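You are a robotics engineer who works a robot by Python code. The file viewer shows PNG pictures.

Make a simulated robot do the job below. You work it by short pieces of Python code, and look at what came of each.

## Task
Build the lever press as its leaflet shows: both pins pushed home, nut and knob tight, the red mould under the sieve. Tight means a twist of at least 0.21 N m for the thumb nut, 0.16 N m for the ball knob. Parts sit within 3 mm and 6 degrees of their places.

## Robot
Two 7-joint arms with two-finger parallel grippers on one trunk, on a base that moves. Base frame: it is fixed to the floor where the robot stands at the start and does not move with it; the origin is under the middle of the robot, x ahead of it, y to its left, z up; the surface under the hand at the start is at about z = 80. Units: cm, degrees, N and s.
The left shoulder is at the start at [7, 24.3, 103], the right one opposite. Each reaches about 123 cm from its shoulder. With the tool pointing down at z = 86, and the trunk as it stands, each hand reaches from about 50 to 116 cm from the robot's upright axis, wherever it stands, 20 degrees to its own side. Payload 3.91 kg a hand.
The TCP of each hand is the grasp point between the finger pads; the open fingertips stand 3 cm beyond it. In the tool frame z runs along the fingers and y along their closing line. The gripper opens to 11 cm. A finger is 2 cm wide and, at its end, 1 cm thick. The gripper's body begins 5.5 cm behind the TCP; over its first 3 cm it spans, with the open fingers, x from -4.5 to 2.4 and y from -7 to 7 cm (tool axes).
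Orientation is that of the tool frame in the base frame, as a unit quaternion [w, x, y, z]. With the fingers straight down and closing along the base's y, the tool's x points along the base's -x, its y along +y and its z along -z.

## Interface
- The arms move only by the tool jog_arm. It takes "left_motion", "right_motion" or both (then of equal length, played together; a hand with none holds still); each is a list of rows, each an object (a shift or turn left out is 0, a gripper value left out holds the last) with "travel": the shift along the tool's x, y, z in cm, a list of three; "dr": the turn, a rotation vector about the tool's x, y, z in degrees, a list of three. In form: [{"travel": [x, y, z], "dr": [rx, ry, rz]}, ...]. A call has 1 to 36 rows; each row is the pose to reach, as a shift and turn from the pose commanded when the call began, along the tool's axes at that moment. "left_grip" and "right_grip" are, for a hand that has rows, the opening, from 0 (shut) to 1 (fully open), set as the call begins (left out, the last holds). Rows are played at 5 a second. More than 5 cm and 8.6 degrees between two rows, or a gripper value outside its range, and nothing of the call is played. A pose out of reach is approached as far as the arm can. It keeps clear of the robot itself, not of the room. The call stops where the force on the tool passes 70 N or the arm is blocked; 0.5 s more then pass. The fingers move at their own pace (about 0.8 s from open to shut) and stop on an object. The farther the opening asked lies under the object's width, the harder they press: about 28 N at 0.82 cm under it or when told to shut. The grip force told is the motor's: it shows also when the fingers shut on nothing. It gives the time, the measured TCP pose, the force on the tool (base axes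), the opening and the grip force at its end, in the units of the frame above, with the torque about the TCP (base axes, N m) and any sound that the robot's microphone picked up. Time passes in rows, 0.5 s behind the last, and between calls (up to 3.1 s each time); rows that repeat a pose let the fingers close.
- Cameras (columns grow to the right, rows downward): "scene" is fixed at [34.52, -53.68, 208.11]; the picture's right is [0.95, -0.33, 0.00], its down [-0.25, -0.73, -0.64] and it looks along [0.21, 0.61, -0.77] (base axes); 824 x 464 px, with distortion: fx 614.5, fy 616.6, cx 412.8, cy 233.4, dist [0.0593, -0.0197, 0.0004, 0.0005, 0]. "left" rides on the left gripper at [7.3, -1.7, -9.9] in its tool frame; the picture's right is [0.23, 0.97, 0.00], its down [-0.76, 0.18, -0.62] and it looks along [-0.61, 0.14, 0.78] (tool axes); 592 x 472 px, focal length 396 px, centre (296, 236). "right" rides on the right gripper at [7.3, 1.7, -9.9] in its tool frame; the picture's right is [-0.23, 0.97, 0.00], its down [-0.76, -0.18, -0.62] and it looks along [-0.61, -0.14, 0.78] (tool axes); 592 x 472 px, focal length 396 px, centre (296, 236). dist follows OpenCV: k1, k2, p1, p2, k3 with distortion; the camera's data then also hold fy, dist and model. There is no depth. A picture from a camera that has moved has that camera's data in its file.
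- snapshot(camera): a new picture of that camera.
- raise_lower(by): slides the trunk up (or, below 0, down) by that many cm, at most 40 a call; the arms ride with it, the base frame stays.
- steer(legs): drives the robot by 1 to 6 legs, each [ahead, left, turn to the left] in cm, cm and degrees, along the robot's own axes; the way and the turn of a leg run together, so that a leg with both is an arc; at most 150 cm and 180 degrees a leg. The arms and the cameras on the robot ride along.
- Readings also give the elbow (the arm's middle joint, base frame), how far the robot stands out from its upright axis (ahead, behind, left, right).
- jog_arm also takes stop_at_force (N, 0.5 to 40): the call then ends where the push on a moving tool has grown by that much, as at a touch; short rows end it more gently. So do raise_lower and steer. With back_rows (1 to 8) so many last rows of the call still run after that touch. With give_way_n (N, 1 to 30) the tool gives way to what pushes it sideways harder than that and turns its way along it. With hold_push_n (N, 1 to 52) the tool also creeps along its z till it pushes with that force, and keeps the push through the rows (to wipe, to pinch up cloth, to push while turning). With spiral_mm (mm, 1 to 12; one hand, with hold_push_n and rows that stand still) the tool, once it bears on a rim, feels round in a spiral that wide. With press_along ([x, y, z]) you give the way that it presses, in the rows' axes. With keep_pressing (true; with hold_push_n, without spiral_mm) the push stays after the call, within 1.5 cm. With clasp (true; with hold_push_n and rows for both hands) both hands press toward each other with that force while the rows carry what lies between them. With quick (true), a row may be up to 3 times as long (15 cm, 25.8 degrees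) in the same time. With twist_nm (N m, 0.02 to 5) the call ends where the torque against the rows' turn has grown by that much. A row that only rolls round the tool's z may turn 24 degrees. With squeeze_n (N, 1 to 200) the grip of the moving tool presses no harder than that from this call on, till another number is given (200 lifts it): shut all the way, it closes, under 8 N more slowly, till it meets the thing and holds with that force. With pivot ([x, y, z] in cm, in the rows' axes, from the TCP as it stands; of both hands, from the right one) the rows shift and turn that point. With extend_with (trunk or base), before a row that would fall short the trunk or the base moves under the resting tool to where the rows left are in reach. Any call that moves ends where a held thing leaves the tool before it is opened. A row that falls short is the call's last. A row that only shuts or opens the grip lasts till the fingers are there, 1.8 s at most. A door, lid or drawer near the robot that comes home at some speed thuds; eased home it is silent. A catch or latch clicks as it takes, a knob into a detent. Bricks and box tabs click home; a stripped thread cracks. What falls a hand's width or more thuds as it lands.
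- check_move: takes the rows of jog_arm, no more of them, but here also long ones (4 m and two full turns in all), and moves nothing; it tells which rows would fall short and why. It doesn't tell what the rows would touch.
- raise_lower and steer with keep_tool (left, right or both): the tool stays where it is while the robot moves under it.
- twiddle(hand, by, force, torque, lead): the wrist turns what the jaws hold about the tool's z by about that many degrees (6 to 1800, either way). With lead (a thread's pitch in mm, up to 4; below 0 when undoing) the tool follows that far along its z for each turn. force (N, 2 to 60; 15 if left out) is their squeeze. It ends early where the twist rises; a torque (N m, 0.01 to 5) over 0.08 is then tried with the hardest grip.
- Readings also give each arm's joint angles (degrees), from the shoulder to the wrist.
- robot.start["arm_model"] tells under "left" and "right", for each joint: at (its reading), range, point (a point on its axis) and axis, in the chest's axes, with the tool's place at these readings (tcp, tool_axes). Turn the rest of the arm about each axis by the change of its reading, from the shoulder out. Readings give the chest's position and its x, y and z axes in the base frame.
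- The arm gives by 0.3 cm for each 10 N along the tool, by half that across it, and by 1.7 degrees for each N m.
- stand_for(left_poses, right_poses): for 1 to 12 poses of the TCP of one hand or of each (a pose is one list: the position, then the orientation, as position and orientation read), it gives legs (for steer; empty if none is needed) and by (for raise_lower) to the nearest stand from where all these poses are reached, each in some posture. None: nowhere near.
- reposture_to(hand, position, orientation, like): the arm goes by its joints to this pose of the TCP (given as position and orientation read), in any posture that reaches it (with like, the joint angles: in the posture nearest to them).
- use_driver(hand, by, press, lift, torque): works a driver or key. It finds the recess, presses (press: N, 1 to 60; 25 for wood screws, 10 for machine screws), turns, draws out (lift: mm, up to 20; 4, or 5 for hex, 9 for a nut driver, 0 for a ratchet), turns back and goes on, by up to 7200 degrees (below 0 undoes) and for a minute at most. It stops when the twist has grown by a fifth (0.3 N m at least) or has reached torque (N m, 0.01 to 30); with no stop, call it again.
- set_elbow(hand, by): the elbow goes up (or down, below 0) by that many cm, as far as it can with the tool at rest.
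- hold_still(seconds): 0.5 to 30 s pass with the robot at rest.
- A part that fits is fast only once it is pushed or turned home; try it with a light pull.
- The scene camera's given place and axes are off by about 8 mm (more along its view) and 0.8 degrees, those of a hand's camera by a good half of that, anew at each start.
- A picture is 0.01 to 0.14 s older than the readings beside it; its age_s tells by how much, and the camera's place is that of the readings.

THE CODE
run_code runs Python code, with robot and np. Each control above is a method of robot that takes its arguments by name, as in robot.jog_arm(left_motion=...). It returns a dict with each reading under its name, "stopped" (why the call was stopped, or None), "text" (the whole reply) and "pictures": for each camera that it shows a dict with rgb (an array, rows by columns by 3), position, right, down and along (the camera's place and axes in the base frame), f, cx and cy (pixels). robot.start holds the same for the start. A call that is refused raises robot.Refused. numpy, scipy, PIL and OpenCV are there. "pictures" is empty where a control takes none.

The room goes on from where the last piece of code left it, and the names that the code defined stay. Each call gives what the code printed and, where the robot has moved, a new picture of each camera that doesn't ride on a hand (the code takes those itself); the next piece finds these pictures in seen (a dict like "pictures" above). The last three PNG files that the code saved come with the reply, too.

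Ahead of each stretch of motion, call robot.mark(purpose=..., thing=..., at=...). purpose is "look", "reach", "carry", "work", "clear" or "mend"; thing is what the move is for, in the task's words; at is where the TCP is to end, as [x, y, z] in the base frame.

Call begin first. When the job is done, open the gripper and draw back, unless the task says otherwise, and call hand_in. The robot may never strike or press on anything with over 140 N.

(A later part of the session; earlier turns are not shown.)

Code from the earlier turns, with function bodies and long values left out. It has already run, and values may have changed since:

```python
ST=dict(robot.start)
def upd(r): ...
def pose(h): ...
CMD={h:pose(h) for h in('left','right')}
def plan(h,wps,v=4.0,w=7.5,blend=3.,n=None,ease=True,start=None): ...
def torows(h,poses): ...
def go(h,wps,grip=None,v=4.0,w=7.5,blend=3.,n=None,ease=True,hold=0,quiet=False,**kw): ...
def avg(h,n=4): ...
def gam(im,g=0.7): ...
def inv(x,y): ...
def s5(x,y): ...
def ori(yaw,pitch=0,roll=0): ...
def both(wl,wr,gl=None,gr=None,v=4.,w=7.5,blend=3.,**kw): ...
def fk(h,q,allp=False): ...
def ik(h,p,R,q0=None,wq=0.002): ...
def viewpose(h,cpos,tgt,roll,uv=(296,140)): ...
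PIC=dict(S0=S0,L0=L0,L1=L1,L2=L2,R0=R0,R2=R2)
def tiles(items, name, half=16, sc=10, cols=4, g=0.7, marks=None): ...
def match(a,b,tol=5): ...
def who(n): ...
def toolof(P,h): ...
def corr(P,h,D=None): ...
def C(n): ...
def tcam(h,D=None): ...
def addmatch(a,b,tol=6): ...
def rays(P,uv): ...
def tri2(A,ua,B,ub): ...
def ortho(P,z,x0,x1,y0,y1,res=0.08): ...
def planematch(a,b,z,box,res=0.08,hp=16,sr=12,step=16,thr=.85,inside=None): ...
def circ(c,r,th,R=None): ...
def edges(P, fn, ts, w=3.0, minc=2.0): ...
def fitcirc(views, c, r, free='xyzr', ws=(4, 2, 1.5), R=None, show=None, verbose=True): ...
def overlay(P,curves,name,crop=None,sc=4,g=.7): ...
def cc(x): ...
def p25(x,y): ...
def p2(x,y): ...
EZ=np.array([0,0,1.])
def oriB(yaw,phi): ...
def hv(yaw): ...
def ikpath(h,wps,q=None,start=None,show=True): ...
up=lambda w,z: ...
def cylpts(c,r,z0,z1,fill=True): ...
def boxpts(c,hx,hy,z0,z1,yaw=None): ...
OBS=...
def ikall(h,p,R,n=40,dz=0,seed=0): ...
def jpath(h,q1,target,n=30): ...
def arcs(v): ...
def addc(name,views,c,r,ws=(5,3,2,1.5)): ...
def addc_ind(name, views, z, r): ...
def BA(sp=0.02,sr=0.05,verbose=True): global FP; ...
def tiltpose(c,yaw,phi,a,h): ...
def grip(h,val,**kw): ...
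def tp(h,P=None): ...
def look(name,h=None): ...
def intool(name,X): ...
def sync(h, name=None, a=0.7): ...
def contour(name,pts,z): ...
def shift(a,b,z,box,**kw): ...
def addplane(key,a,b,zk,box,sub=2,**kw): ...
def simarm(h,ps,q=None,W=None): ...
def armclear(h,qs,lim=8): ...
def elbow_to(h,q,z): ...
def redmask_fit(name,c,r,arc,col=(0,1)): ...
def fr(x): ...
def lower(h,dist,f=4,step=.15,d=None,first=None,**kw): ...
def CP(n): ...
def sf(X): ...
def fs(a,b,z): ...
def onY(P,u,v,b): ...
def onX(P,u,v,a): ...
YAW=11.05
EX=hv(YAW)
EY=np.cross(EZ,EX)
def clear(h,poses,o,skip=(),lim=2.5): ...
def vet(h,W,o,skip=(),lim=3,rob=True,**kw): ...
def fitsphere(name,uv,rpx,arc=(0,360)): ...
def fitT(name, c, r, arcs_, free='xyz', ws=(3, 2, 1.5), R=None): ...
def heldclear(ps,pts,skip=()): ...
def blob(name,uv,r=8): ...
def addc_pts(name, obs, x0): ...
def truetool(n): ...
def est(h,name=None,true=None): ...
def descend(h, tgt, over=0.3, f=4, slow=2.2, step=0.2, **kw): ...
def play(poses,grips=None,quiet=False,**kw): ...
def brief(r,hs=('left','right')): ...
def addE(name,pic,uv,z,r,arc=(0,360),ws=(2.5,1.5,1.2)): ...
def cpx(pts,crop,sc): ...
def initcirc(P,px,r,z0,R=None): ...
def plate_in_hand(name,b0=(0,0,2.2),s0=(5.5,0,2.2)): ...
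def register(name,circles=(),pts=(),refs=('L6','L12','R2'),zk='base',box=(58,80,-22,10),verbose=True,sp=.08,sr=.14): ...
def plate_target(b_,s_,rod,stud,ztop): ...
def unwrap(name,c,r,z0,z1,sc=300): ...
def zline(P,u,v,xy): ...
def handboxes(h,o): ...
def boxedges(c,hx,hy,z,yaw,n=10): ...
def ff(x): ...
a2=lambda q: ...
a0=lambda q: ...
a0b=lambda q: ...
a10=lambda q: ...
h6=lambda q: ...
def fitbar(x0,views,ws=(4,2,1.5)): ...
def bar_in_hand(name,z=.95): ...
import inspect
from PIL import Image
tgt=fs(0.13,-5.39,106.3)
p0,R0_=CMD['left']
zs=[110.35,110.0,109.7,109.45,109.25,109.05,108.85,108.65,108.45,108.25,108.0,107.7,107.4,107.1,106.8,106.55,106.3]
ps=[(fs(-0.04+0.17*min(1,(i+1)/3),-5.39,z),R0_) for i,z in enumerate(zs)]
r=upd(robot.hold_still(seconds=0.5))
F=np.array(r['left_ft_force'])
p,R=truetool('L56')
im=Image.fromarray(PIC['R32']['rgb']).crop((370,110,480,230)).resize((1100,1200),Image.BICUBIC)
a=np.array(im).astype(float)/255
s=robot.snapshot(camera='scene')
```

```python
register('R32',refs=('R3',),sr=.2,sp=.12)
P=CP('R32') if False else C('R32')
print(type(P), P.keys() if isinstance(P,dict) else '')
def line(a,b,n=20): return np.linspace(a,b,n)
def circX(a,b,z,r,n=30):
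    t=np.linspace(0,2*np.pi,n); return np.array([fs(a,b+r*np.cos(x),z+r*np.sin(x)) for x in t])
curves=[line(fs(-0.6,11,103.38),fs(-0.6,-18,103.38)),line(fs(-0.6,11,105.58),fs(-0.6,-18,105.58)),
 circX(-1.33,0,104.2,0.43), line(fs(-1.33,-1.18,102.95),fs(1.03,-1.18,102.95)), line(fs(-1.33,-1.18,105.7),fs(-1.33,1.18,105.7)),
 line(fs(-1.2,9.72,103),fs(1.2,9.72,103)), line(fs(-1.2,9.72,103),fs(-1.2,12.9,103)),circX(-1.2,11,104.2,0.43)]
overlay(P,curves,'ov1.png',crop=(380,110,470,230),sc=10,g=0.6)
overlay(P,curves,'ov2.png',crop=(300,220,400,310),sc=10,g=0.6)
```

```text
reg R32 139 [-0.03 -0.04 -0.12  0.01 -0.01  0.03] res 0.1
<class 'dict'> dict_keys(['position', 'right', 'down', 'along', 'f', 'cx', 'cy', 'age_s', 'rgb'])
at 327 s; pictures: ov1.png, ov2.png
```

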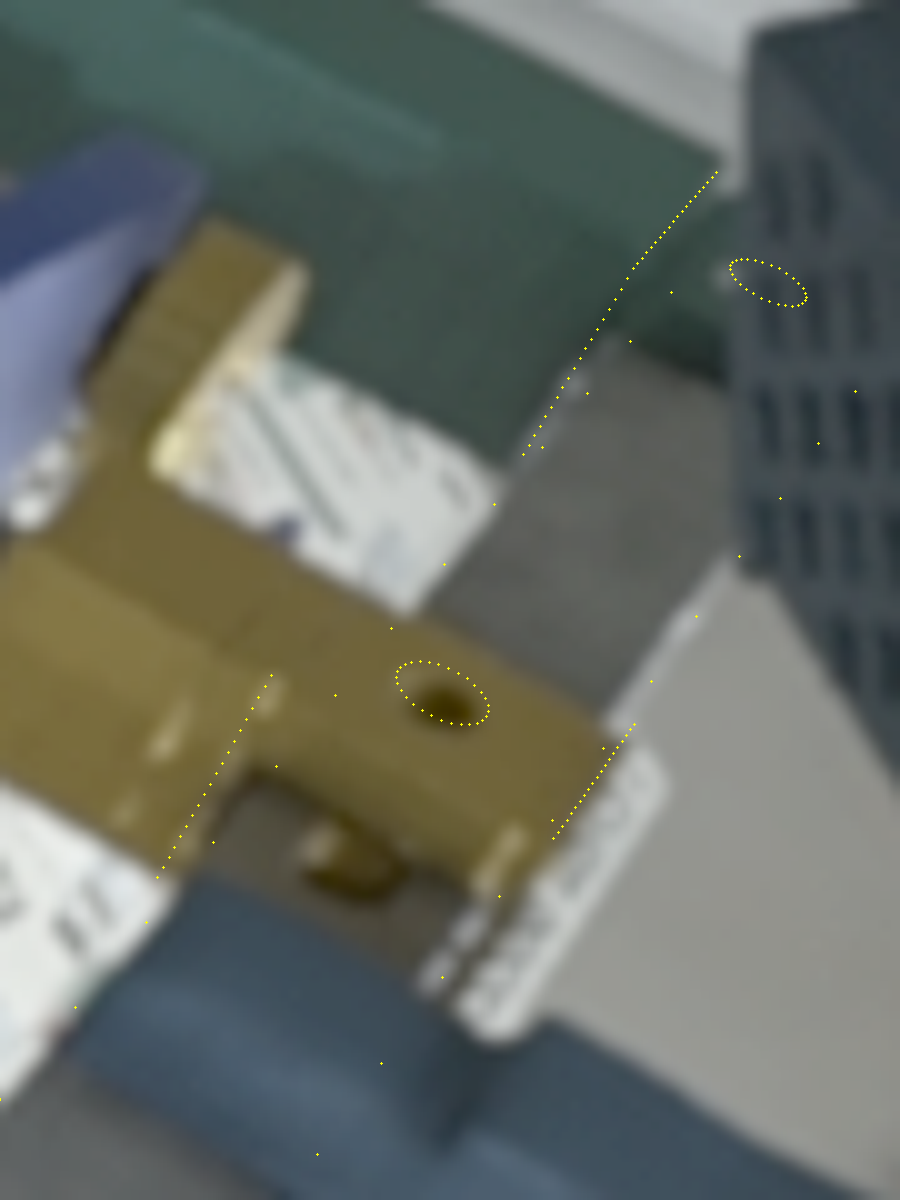

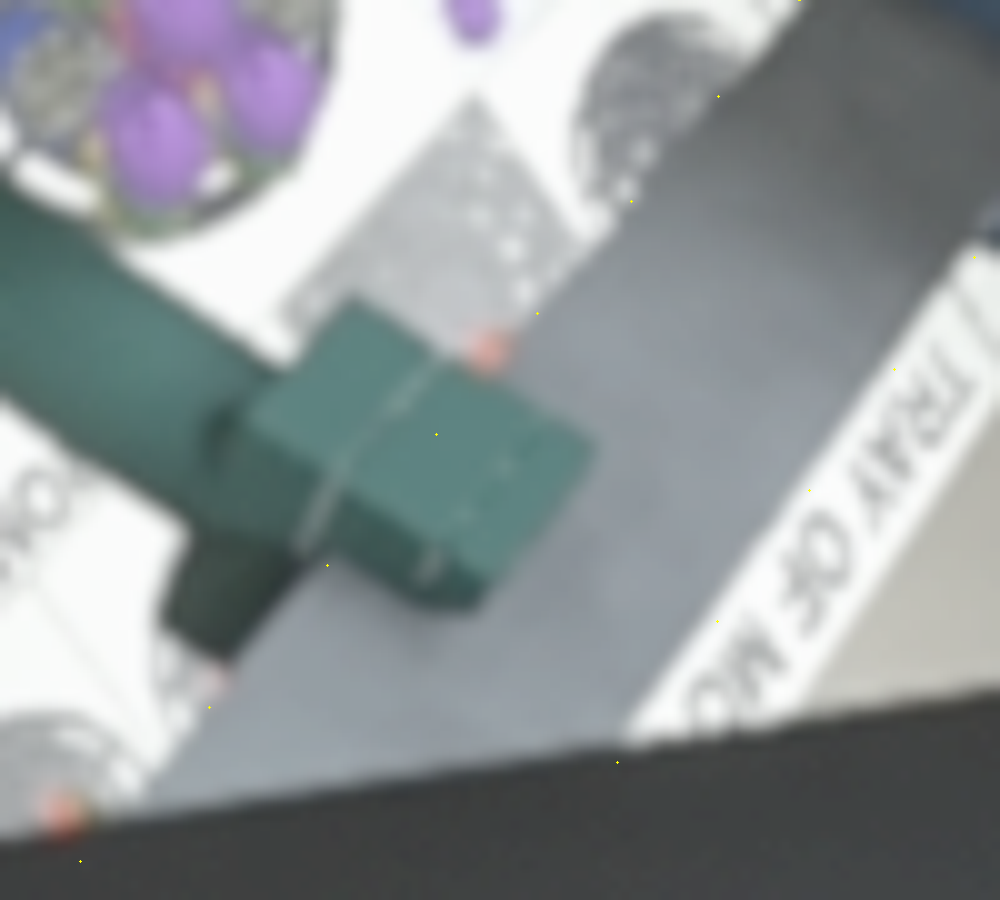

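```python
p0,R0_=CMD['left']
robot.mark(purpose='carry',thing='lever',at=[float(x) for x in p0+0.25*EY])
ps=[(p0+EY*d+EX*0.04*min(1,(i+1)/2),R0_) for i,d in enumerate(np.arange(0.05,0.61,0.05))]
r=play({'left':ps},stop_at_force=4)
F=np.array(r['left_ft_force']); print('F stand',F@EX,F@EY,F[2])
print(sf(pose('left')[0]), sf(CMD['left'][0]))
look('L57'); register('L57'); p,R=truetool('L57'); print(sf(p), R.as_euler('zyx',degrees=True))
s=robot.snapshot(camera='scene')
Image.fromarray(s['pictures']['scene']['rgb']).crop((455,285,505,335)).resize((1000,1000),Image.BICUBIC).save('sc_c.png')
```

```text
STOPPED: stopped in row 7 (left hand): the force on the tool changed by as much as was asked; the commanded pose now lies on the row's line, as far along as the tool got
left p [ 69.63  -8.65 106.68] ypr [-78.8   -0.18   0.15] F [1.0, -3.4, -4.8] M [0.03, 0.0, 0.06] open 0.91 gf 27.2 J [82.6, 21.2, -81.3, 104.8, 84.2, -97.2, 3.8] elb [58.28, 40.59, 120.31]
F stand 0.32979741406332436 -3.528630565201909 -4.8
[  0.05  -5.18 106.68] [  0.17  -5.16 106.55]
L57 pic-cmd [-0.21 -0.03  0.08] [-0.07 -0.27  0.07] read-cmd [-0.12 -0.03  0.13] [-0.15 -0.18  0.15]
reg L57 133 [-0.01 -0.02 -0.03  0.06 -0.04  0.01] res 0.08
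[ -0.07  -5.12 106.63] [-101.09    0.22  179.98]
at 329 s; pictures: scene, sc_c.png
```

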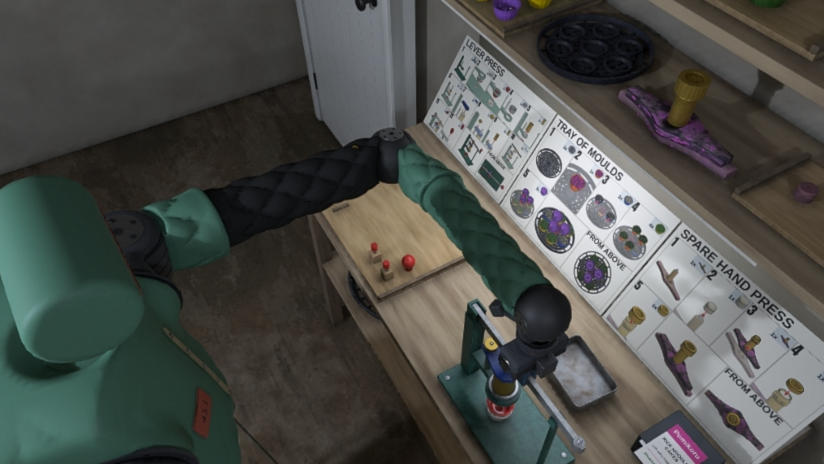

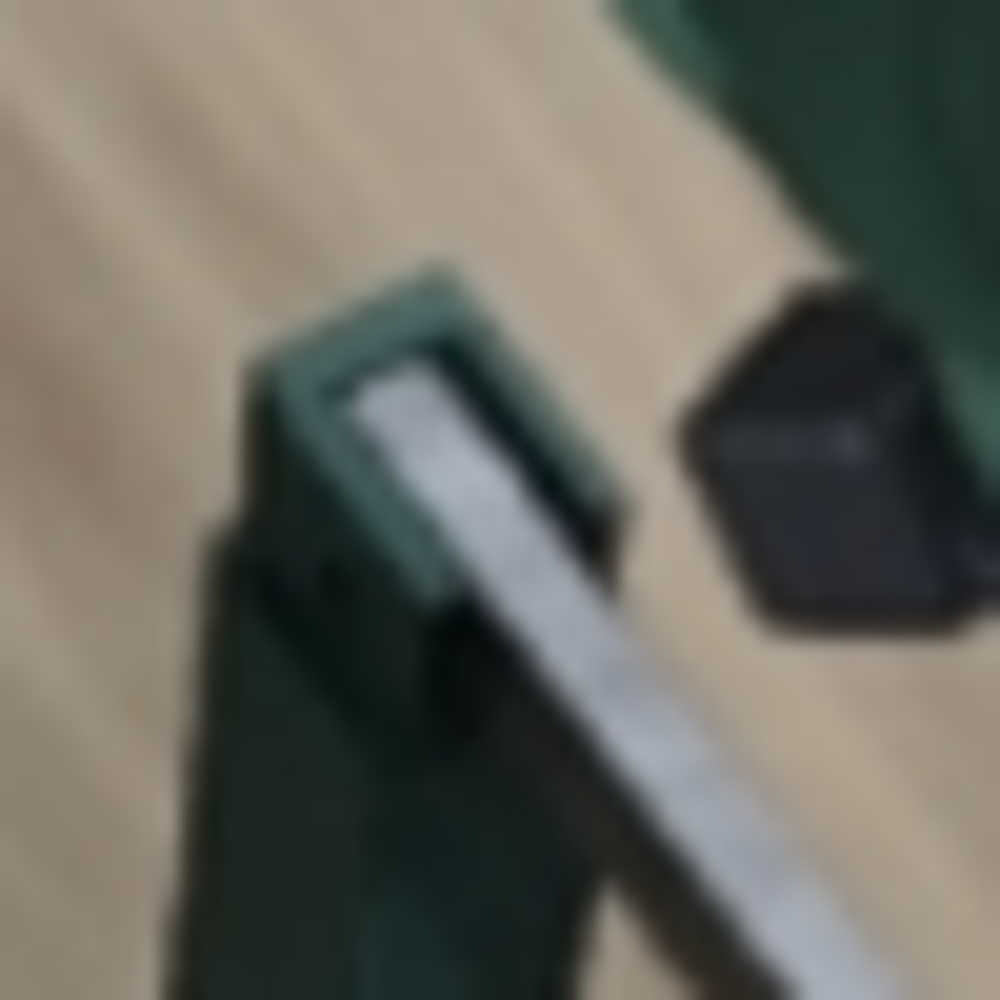

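```python
p0,R0_=CMD['left']
robot.mark(purpose='carry',thing='lever',at=[float(x) for x in p0-0.07*EY-0.25*EZ])
ps=[(p0-EY*0.07*min(1,(i+1)/2)-EZ*d,R0_) for i,d in enumerate(np.arange(0.0,0.7,0.05))]
r=play({'left':ps},stop_at_force=5)
r=upd(robot.hold_still(seconds=0.5)); brief(r,['left'])
F=np.array(r['left_ft_force']); print('F stand',F@EX,F@EY,F[2])
print(sf(pose('left')[0]), sf(CMD['left'][0]))
look('L58'); register('L58'); p,R=truetool('L58'); print(sf(p), R.as_euler('zyx',degrees=True))
look('R33');register('R33',refs=('R3',),sr=.2,sp=.12)
curves=[line(fs(-0.55,11,103.1),fs(-0.55,-18,103.1),80),line(fs(-0.55,11,105.3),fs(-0.55,-18,105.3),80),
 circX(-1.33,0,104.2,0.43), line(fs(-1.33,-1.18,102.95),fs(1.03,-1.18,102.95)), line(fs(-1.33,-1.18,105.7),fs(-1.33,1.18,105.7)),
 line(fs(-1.2,9.72,103),fs(1.2,9.72,103)), line(fs(-1.2,9.72,103),fs(-1.2,12.9,103)),circX(-1.2,11,104.2,0.43)]
overlay(C('R33'),curves,'ov1.png',crop=(380,110,470,230),sc=10,g=0.6)
overlay(C('R33'),curves,'ov2.png',crop=(300,220,400,310),sc=10,g=0.6)
```

```text
STOPPED: stopped in row 11 (left hand): the force on the tool changed by as much as was asked; the commanded pose now lies on the row's line, as far along as the tool got
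left p [ 69.63  -8.56 106.34] ypr [-78.72  -0.34   0.13] F [-2.0, -0.9, -3.9] M [-0.12, 0.04, 0.06] open 0.91 gf 28.2 J [82.4, 21.1, -81.4, 104.6, 84.0, -97.0, 3.8] elb [58.38, 40.14, 120.11]
left p [ 69.63  -8.56 106.34] ypr [-78.72  -0.34   0.13] F [-2.0, -0.7, -4.5] M [-0.02, 0.07, 0.11] open 0.91 gf 27.8 J [82.4, 21.1, -81.4, 104.6, 84.0, -97.0, 3.8] elb [58.38, 40.14, 120.11]
F stand -2.0970864826170583 -0.30369110033850777 -4.5
[  0.07  -5.09 106.34] [  0.17  -5.23 106.35]
L58 pic-cmd [-0.1  -0.01 -0.03] [-0.11 -0.24  0.13] read-cmd [-0.13  0.13 -0.01] [-0.31 -0.19  0.23]
reg L58 133 [-0.05 -0.01 -0.04  0.06 -0.1  -0.06] res 0.08
[ -0.01  -5.2  106.33] [-101.17    0.11  179.9 ]
R33 pic-cmd [ 0.07 -0.04  0.06] [ 0.04  0.26 -0.12] read-cmd [-0.01 -0.15  0.15] [ 0.01  0.22 -0.11]
reg R33 137 [-0.03 -0.04 -0.1   0.02  0.    0.02] res 0.09
at 332 s; pictures: scene, ov1.png, ov2.png
```

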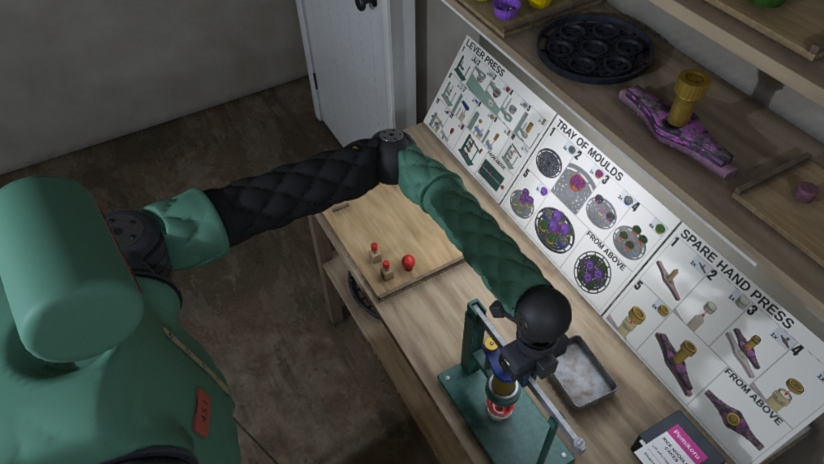

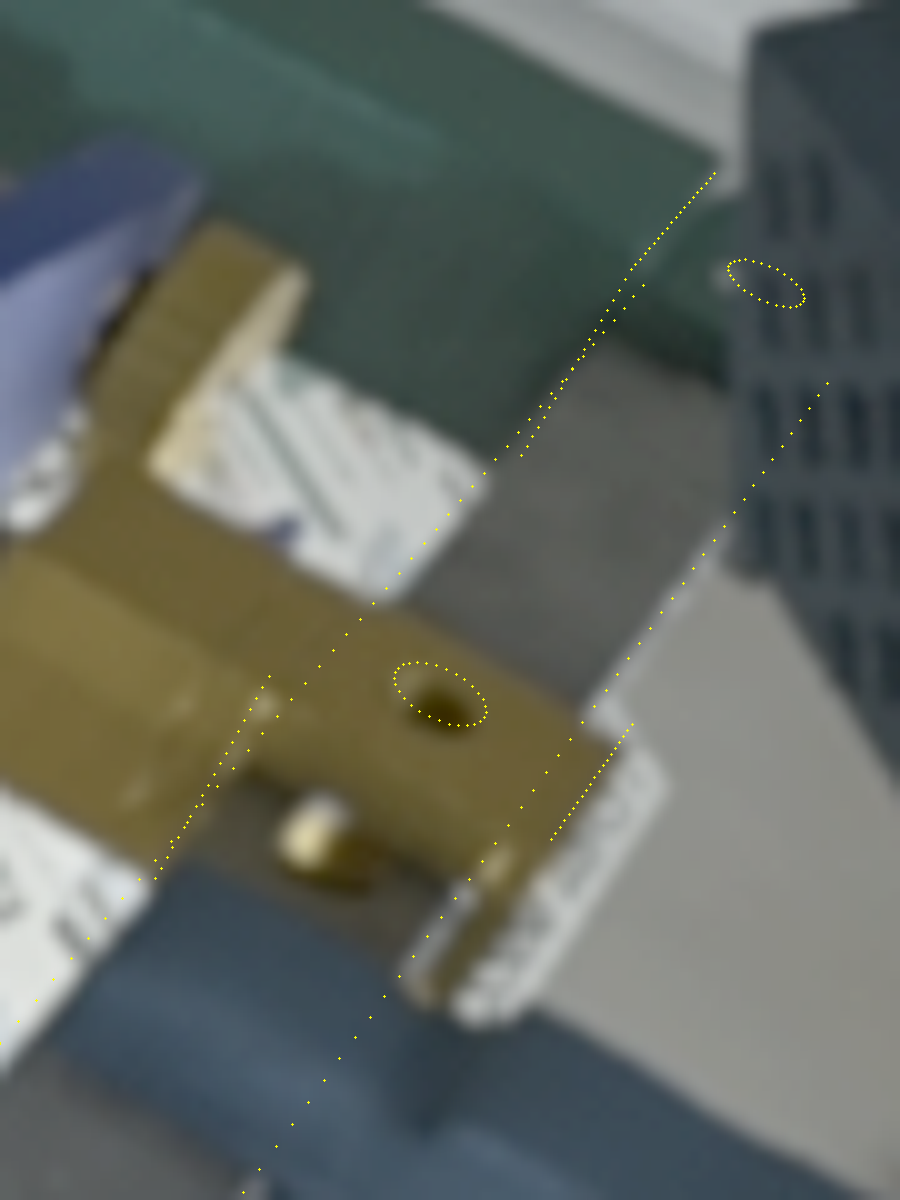

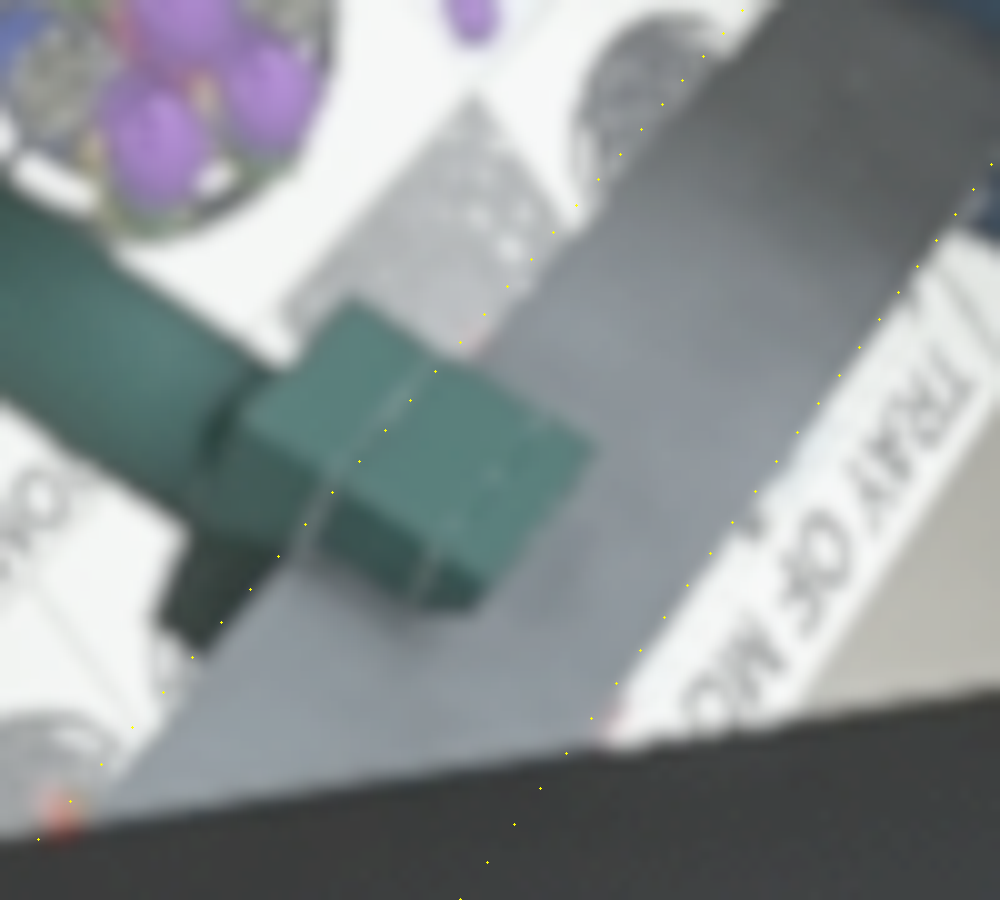

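```python
from scipy.spatial.transform import Rotation as Rot
def oriH(roll,yaw=YAW,pitch=0):
    # tool z along stand +X', roll=0: camera on top
    z=np.array([np.cos(np.radians(yaw)),np.sin(np.radians(yaw)),0]); x=np.array([0,0,1.]); y=np.cross(z,x)
    return Rot.from_matrix(np.c_[x,y,z])*Rot.from_euler('z',roll,degrees=True)*Rot.from_euler('y',pitch,degrees=True)
print(oriB(YAW,90).as_matrix().round(2), oriB(YAW,0).as_matrix().round(2))
print(robot.start['arm_model']['left'])
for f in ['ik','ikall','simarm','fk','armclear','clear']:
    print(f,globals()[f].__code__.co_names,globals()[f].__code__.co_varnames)
```

```text
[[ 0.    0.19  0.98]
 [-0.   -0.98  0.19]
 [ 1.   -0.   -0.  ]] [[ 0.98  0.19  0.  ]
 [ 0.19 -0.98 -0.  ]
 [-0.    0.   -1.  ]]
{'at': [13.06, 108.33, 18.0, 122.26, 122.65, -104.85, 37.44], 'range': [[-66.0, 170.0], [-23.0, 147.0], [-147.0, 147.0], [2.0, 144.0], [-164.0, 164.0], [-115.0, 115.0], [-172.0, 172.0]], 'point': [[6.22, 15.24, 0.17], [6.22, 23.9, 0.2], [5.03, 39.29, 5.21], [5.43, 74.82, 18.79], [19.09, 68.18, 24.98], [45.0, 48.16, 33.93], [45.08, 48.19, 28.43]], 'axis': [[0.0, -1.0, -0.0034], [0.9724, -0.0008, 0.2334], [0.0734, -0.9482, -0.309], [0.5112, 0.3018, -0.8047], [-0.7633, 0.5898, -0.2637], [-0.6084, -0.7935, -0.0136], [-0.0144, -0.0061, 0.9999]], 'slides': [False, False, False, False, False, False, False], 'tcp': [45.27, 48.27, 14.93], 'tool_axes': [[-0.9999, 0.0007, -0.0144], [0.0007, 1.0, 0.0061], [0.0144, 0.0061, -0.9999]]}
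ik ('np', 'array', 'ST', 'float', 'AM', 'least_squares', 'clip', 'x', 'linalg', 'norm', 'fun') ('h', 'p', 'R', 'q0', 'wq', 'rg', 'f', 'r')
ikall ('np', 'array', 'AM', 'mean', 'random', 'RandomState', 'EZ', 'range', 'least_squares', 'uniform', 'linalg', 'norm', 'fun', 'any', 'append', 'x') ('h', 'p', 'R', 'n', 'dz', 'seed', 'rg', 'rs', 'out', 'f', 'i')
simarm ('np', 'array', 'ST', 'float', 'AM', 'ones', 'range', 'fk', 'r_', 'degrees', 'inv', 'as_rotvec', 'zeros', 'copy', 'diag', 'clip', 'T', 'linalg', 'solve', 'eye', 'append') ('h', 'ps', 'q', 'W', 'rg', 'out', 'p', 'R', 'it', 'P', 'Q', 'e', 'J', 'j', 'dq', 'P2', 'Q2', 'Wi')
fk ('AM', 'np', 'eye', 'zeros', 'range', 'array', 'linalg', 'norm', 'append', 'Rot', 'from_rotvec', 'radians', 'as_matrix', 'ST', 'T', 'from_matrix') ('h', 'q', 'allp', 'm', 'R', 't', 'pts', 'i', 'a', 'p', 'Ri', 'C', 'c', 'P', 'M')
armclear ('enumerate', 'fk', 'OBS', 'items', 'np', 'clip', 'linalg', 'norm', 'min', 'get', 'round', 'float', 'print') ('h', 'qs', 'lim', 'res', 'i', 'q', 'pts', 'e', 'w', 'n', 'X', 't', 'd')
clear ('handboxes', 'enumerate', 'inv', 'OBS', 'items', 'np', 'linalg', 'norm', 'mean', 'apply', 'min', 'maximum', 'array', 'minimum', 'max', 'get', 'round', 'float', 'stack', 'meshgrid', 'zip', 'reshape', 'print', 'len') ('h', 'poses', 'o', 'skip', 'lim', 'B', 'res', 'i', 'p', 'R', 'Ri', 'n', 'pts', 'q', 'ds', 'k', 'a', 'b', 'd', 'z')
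at 332 s; pictures: none, as the robot has not moved
```

```python
q=np.array(ST['left_joint angles'],float); print(q)
for nm,pp in [('post pre',fs(-10,11,104.25)),('post home',fs(-4.5,11,104.25)),('fork pre',fs(-10,0,104.25)),('fork home',fs(-4.6,0,104.25))]:
    for roll in [0]:
        S=ikall('left',pp,oriH(roll),n=30)
        print(nm,roll,len(S))
        for s_ in S[:30]:
            o=fk('left',s_,True)
            print('   ',np.round(s_).astype(int), 'elb',np.round(o[2][3]) if len(o)>2 else o)
    break
```

```text
[ 82.4  21.1 -81.4 104.6  84.  -97.    3.8]
post pre 0 2
    [  3  11 -41 139 124  70  44] elb [13. 32. 73.]
    [  11   18  -48  139  -55  -79 -130] elb [19. 38. 75.]
at 332 s; pictures: none, as the robot has not moved
```

```python
def ikq(pp,R,q0):
    o=ik('left',pp,R,q0)
    qq=o[0] if isinstance(o,tuple) else o
    P,Q,pts=fk('left',qq,True)
    return qq,np.linalg.norm(P-pp),np.degrees((Q.inv()*R).magnitude()),pts
for nm,pp in [('post pre',fs(-10,11,104.25)),('post home',fs(-4.5,11,104.25)),('fork pre',fs(-10,0,104.25)),('fork home',fs(-4.6,0,104.25))]:
  for roll in [0,-90,90]:
    for q0 in ([80,20,-80,130,150,-60,0],[80,20,-80,130,0,60,0],[40,40,-60,130,150,60,0],[40,40,-60,130,-30,-60,-100]):
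        qq,e1,e2,pts=ikq(pp,oriH(roll),np.array(q0,float))
        print(nm,roll,np.round(qq).astype(int),round(e1,2),round(e2,2),'elb',np.round(pts[3]),'wr',np.round(pts[5]))
```

```text
post pre 0 [ 119   -4 -147  139   34 -115  -13] 0.93 2.69 elb [ 56.  17. 150.] wr [ 38.   1. 106.]
post pre 0 [ 13  20 -51 139 126  82  52] 0.0 0.0 elb [21. 40. 76.] wr [ 38.   2. 104.]
post pre 0 [ 11  19 -49 139 125  80  51] 0.0 0.0 elb [20. 39. 76.] wr [ 38.   2. 104.]
post pre 0 [  29   29  -66  139  -50  -96 -117] 0.0 0.0 elb [32. 47. 84.] wr [ 38.   2. 104.]
post pre -90 [  58   34  -94  139  -36 -115   -6] 0.0 0.01 elb [ 47.  51. 101.] wr [ 38.   2. 104.]
post pre -90 [ 119   -4 -147  139 -146  115 -103] 0.93 2.69 elb [ 56.  17. 150.] wr [ 38.   1. 106.]
post pre -90 [-18 -23 -24 139 132  35 101] 0.0 0.0 elb [-5.  1. 78.] wr [ 38.   2. 104.]
post pre -90 [  9  17 -47 139 -55 -78 -41] 0.0 0.0 elb [18. 37. 75.] wr [ 38.   2. 104.]
post pre 90 [-18 -23 -24 139 -48 -35 101] 0.0 0.01 elb [-5.  1. 78.] wr [ 38.   2. 104.]
post pre 90 [ 30  30 -67 139 131  97 -26] 0.0 0.0 elb [33. 48. 85.] wr [ 38.   2. 104.]
post pre 90 [ 31  30 -68 139 131  98 -25] 0.0 0.0 elb [34. 48. 86.] wr [ 38.   2. 104.]
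post pre 90 [  72   35 -106  139  -27 -115 -172] 1.35 4.12 elb [ 51.  52. 111.] wr [ 39.   4. 104.]
post home 0 [ 115    5 -147  135   22 -115  -24] 0.11 0.38 elb [ 58.  26. 147.] wr [ 43.   3. 104.]
post home 0 [ 15  19 -45 135 130  78  52] 0.0 0.0 elb [23. 39. 77.] wr [ 43.   3. 104.]
post home 0 [ 14  19 -45 135 130  77  51] 0.0 0.0 elb [22. 39. 76.] wr [ 43.   3. 104.]
post home 0 [  32   31  -63  135  -44  -93 -114] 0.0 0.0 elb [34. 49. 87.] wr [ 43.   3. 104.]
post home -90 [  75   34 -107  135  -23 -115   10] 0.0 0.01 elb [ 52.  51. 113.] wr [ 43.   3. 104.]
post home -90 [ 115    5 -147  135 -158  115 -114] 0.11 0.37 elb [ 58.  26. 147.] wr [ 43.   3. 104.]
post home -90 [-11 -23 -19 135 137  37  99] 0.0 0.0 elb [ 1.  2. 77.] wr [ 43.   3. 104.]
post home -90 [ 12  16 -42 135 -51 -74 -41] 0.0 0.0 elb [21. 37. 75.] wr [ 43.   3. 104.]
post home 90 [ 11  15 -42 135 129  73 -42] 0.0 0.0 elb [20. 36. 75.] wr [ 43.   3. 104.]
post home 90 [ 33  31 -64 135 136  94 -23] 0.0 0.0 elb [35. 49. 87.] wr [ 43.   3. 104.]
post home 90 [ 35  32 -66 135 137  95 -22] 0.0 0.0 elb [36. 49. 88.] wr [ 43.   3. 104.]
post home 90 [  74   35 -105  135  -24 -114 -172] 0.0 0.0 elb [ 52.  51. 112.] wr [ 43.   3. 104.]
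fork pre 0 [ 126  -23 -146  129   49 -105   -6] 0.0 0.0 elb [ 49.   0. 153.] wr [ 40.  -9. 104.]
fork pre 0 [ 13   6 -53 129 118  79  48] 0.0 0.0 elb [22. 26. 74.] wr [ 40.  -9. 104.]
fork pre 0 [ 17   9 -56 129 120  84  51] 0.0 0.0 elb [25. 29. 75.] wr [ 40.  -9. 104.]
fork pre 0 [  32   16  -69  129  -53  -99 -120] 0.0 0.0 elb [37. 36. 82.] wr [ 40.  -9. 104.]
fork pre -90 [  54   21  -88  129  -39 -115  -13] 0.0 0.01 elb [49. 39. 96.] wr [ 40.  -9. 104.]
fork pre -90 [ 126  -23 -146  129 -131  105  -96] 0.0 0.0 elb [ 49.   0. 153.] wr [ 40.  -9. 104.]
fork pre -90 [  3  -3 -45 129 115  67 131] 0.0 0.0 elb [13. 19. 73.] wr [ 40.  -9. 104.]
fork pre -90 [ 16   8 -55 129 -61 -82 -40] 0.0 0.0 elb [24. 28. 75.] wr [ 40.  -9. 104.]
fork pre 90 [  2  -4 -44 129 115  65 -49] 0.0 0.0 elb [12. 17. 73.] wr [ 40.  -9. 104.]
fork pre 90 [ 26  14 -64 129 124  93 -33] 0.0 0.0 elb [33. 34. 79.] wr [ 40.  -9. 104.]
fork pre 90 [ 35  17 -71 129 128 101 -28] 0.0 0.0 elb [38. 36. 84.] wr [ 40.  -9. 104.]
fork pre 90 [  72   23 -104  130  -23 -115 -172] 2.1 6.72 elb [ 56.  41. 110.] wr [ 42.  -6. 104.]
fork home 0 [ 123  -15 -147  126   40 -105  -13] 0.0 0.0 elb [ 53.   7. 151.] wr [ 45.  -8. 104.]
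fork home 0 [ 15   5 -48 126 122  75  48] 0.0 0.0 elb [24. 26. 75.] wr [ 45.  -8. 104.]
fork home 0 [ 20   9 -52 126 124  81  52] 0.0 0.0 elb [28. 29. 76.] wr [ 45.  -8. 104.]
fork home 0 [  35   18  -67  126  -48  -96 -116] 0.0 0.0 elb [39. 37. 84.] wr [ 45.  -8. 104.]
fork home -90 [  66   23  -96  126  -27 -115   -1] 0.0 0.01 elb [ 54.  41. 105.] wr [ 45.  -8. 104.]
fork home -90 [ 123  -15 -147  126 -140  105 -103] 0.0 0.0 elb [ 53.   7. 151.] wr [ 45.  -8. 104.]
fork home -90 [  4  -7 -38 126 119  60 128] 0.0 0.0 elb [14. 15. 73.] wr [ 45.  -8. 104.]
fork home -90 [ 18   8 -51 126 -56 -79 -40] 0.0 0.0 elb [26. 28. 76.] wr [ 45.  -8. 104.]
fork home 90 [ 10   0 -43 126 120  69 -46] 0.0 0.0 elb [19. 21. 73.] wr [ 45.  -8. 104.]
fork home 90 [ 29  15 -61 126 129  90 -31] 0.0 0.0 elb [35. 35. 81.] wr [ 45.  -8. 104.]
fork home 90 [ 38  19 -69 126 134  97 -25] 0.0 0.0 elb [40. 38. 86.] wr [ 45.  -8. 104.]
fork home 90 [  74   23 -103  126  -20 -115 -172] 0.67 2.16 elb [ 56.  41. 111.] wr [ 46.  -7. 104.]
at 332 s; pictures: none, as the robot has not moved
```

```python
OBS['lever']=np.array([fs(a,b,z) for a in (-0.5,0.4) for b in np.arange(-20.7,12.3,0.7) for z in (103.15,104.2,105.35)]+[fs(0,-19.5,z) for z in (106,106.6,107.2)])
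P1=np.array([56.35,38.27,86.87]); P2=np.array([55.13,44.59,86.79])
yp=-115
p0,R0_=CMD['left']
W1=[(p0+EZ*5.0,R0_),(np.array([62,12,112.]),ori(-90)),(np.array([56.35,38.27,99.]),ori(yp)),(np.array([56.35,38.27,92.]),ori(yp))]
ps1=vet('left',W1,3.6,skip=())
ps1=plan('left',W1)
qs=simarm('left',ps1); print(np.round(qs[-1]), np.round(fk('left',qs[-1],True)[2][3]))
st=(np.array([56.35,38.27,88.1]),ori(yp))
W2=[(np.array([56.35,38.27,95.]),ori(yp)),(np.array([57,26,103.]),Rot.from_rotvec((oriH(0)*ori(yp).inv()).as_rotvec()*0.4)*ori(yp)),(fs(-10,11,104.25),oriH(0))]
ps2=plan('left',W2,start=st)
qs2=simarm('left',[st]+ps2,q=qs[-1])
for q_,(p_,R_) in zip(qs2[1:],ps2):
    P_,Q_,pts=fk('left',q_,True); print(np.round(q_).astype(int),np.round(p_,1),round(np.linalg.norm(P_-p_),2),'elb',np.round(pts[3]))
allp=ps1+[st]+ps2
sub=[allp[i] for i in sorted(set(list(range(0,len(allp),2))+[len(allp)-1]))]
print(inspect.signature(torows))
print(robot.check_move(left_motion=torows('left',sub))['text'][:1500])
```

```text
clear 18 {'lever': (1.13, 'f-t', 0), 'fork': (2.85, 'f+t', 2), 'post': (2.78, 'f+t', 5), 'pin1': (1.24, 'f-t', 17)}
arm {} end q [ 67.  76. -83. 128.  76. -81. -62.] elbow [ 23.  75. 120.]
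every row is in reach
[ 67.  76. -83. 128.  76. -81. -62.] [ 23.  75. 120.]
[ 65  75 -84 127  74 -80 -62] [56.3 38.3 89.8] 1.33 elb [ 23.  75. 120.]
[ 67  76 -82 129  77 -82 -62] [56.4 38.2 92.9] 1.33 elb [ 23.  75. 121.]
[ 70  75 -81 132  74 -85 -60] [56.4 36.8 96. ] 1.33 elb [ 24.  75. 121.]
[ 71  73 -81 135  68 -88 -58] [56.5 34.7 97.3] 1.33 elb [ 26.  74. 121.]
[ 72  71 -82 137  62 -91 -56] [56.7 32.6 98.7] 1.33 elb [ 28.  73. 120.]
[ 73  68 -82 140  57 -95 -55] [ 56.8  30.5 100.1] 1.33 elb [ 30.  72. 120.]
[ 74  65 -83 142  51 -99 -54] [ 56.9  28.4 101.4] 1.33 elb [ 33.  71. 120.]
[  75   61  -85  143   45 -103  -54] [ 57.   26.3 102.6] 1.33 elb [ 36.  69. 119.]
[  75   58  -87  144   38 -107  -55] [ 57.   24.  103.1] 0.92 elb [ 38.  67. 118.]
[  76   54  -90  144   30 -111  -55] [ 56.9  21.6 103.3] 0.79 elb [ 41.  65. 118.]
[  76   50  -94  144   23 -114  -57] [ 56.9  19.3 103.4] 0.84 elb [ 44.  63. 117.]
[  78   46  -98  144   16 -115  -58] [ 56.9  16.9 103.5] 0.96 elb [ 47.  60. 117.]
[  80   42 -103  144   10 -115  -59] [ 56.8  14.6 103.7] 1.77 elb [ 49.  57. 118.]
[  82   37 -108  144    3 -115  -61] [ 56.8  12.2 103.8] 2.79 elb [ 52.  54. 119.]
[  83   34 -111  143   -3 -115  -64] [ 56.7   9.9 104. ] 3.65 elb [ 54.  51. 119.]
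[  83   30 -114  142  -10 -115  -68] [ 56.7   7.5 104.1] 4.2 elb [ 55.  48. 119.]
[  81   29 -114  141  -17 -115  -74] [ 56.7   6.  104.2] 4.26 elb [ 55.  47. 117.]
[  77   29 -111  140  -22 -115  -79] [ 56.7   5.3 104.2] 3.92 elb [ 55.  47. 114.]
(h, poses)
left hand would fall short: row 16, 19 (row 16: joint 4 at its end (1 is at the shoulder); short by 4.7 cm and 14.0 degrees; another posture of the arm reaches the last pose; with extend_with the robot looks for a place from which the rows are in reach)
at 332 s; pictures: scene
```

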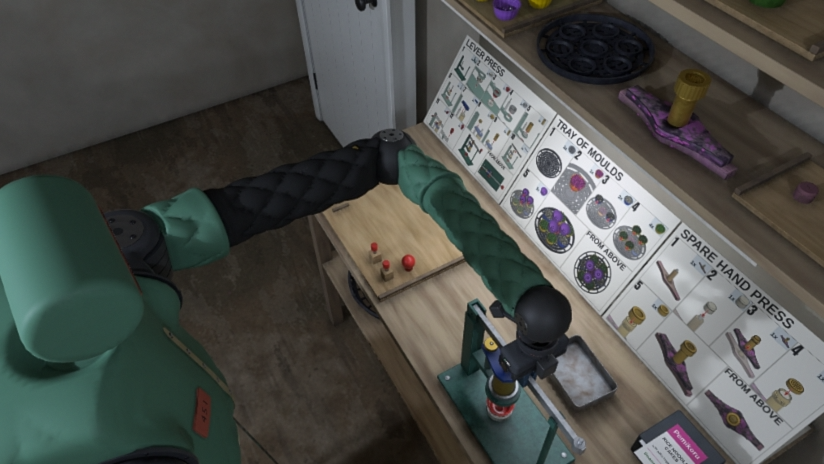

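```python
def simshift(ps,off,q=None):
    ps_=[(p+off,R) for p,R in ps]
    qs=simarm('left',ps_,q=q)
    out=[]
    for q_,(p_,R_) in zip(qs,ps_):
        P_,Q_,pts=fk('left',q_,True); out.append((q_,np.linalg.norm(P_-p_),pts[3]-off))
    return out
def mixR(Ra,Rb,t): return Rot.from_rotvec((Rb*Ra.inv()).as_rotvec()*t)*Ra
for off in ([0,0,-12],[0,0,-22],[12,0,0],[16,0,0],[20,0,0],[25,0,0],[16,8,0]):
    off=np.array(off,float)
    pre=[(p0-off*t,R0_) for t in np.linspace(0,1,6)]
    a=[(p+off*0,R) for p,R in [(p0+EZ*5,R0_)]]
    s0=(p0+EZ*5-off,R0_)
    psA=plan('left',[(np.array([56.35,38.27,97.]),ori(yp)),st],start=s0)
    psB=plan('left',[(np.array([56.35,38.27,95.]),ori(yp)),(np.array([58,24,103.]),mixR(ori(yp),oriH(0),0.35)),(fs(-9.5,11,104.25),oriH(0))],start=st)
    psC=plan('left',[(fs(-4.5,11,104.25),oriH(0))],start=psB[-1])
    o=simshift([s0]+psA+psB+psC,off)
    Q=np.array([x[0] for x in o]); 
    print(off,'maxerr',round(max(x[1] for x in o),2),'pick',np.round(o[len(psA)][0]).astype(int),np.round(o[len(psA)][2]),'pre',np.round(o[len(psA)+len(psB)][0]).astype(int),np.round(o[len(psA)+len(psB)][2]),'home',np.round(o[-1][0]).astype(int),'J4max',Q[:,3].max().round(),'J6min',Q[:,5].min().round())
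```

```text
[  0.   0. -12.] maxerr 2.78 pick [ 60  70 -93 120  65 -69 -61] [ 26.  73. 128.] pre [  68   30 -116  131  -32 -115  -75] [ 52.  48. 118.] home [  66   33 -111  128  -32 -113  -76] J4max 138.0 J6min -115.0
[  0.   0. -22.] maxerr 1.85 pick [ 56  65 -97 112  60 -61 -60] [ 29.  71. 134.] pre [  63   27 -121  122  -35 -115  -68] [ 51.  46. 124.] home [  64   30 -117  119  -34 -112  -68] J4max 132.0 J6min -115.0
[12.  0.  0.] maxerr 1.33 pick [ 69  66 -85 112  77 -80 -68] [ 19.  71. 118.] pre [  88   30 -116  128  -10 -111  -69] [ 44.  48. 123.] home [  89   31 -115  124  -10 -105  -68] J4max 131.0 J6min -111.0
[16.  0.  0.] maxerr 1.33 pick [ 70  62 -84 107  78 -81 -70] [ 18.  70. 117.] pre [  88   30 -114  124  -10 -107  -69] [ 40.  48. 123.] home [  89   31 -114  119   -9 -101  -69] J4max 126.0 J6min -107.0
[20.  0.  0.] maxerr 1.33 pick [ 70  59 -84 101  78 -81 -73] [ 17.  68. 117.] pre [  88   31 -113  120  -10 -102  -70] [ 36.  48. 123.] home [  89   31 -112  114   -9  -96  -69] J4max 122.0 J6min -102.0
[25.  0.  0.] maxerr 1.33 pick [ 71  55 -84  94  79 -82 -76] [ 15.  66. 116.] pre [  88   30 -112  114   -9  -97  -70] [ 31.  48. 123.] home [  88   30 -111  108   -8  -91  -69] J4max 115.0 J6min -100.0
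[16.  8.  0.] maxerr 1.33 pick [ 69  67 -84 103  79 -79 -78] [ 14.  64. 118.] pre [  81   42 -108  128  -17 -100  -75] [ 33.  49. 119.] home [  82   42 -107  122  -16  -94  -74] J4max 129.0 J6min -100.0
at 332 s; pictures: none, as the robot has not moved
```

```python
p0,R0_=CMD['left']
yp=-115
W1=[(p0+EZ*5.6,R0_),(np.array([61.5,12,112.5]),ori(-92)),(np.array([56.35,38.27,100.]),ori(yp)),(np.array([56.35,38.27,93.]),ori(yp))]
vet('left',W1,3.6)
robot.mark(purpose='clear',thing='lever',at=[float(x) for x in p0+EZ*5.6])
r=grip('left',0.34)
look('R34')
robot.mark(purpose='reach',thing='first red-headed pin',at=[56.35,38.27,93.])
r=go('left',W1)
look('L59'); look('R35')
Image.fromarray(PIC['L59']['rgb']).resize((1184,944),Image.LANCZOS).save('L59_v.png')
register('R35',refs=('R3',),sr=.2,sp=.12)
overlay(C('R35'),curves,'ov1.png',crop=(380,110,470,230),sc=10,g=0.6)
```

```text
clear 18 {'lever': (1.13, 'f-t', 0), 'pin1': (2.16, 'f-t', 17)}
arm {} end q [ 67.  76. -82. 129.  77. -82. -62.] elbow [ 23.  75. 121.]
every row is in reach
left p [ 69.64  -8.56 106.38] ypr [-79.29  -0.25   0.06] F [0.8, 0.2, 0.8] M [0.01, 0.04, 0.0] open 3.67 gf 0.1 J [82.4, 21.1, -81.4, 104.5, 84.0, -97.1, 3.3] elb [58.38, 40.14, 120.11]
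R34 pic-cmd [ 0.08 -0.04  0.03] [ 0.04  0.27 -0.12] read-cmd [-0.   -0.15  0.13] [ 0.01  0.22 -0.11]
left p [56.31 38.18 92.94] ypr [-115.07    0.06   -0.1 ] F [0.6, 0.1, -0.1] M [-0.02, 0.0, -0.05] open 3.67 gf 0.0 J [67.7, 75.1, -82.7, 128.1, 76.4, -82.2, -61.4] elb [23.4, 75.59, 119.72]
L59 pic-cmd [-0.14 -0.19 -0.1 ] [-0.14  0.04 -0.17] read-cmd [-0.04 -0.09 -0.06] [ 0.1   0.06 -0.07]
R35 pic-cmd [0.08 0.04 0.07] [-0.08  0.27 -0.12] read-cmd [0.14 0.04 0.17] [-0.13  0.24  0.02]
reg R35 138 [ 0.02 -0.06 -0.04  0.    0.06  0.05] res 0.1
at 337 s; pictures: scene, L59_v.png, ov1.png
```

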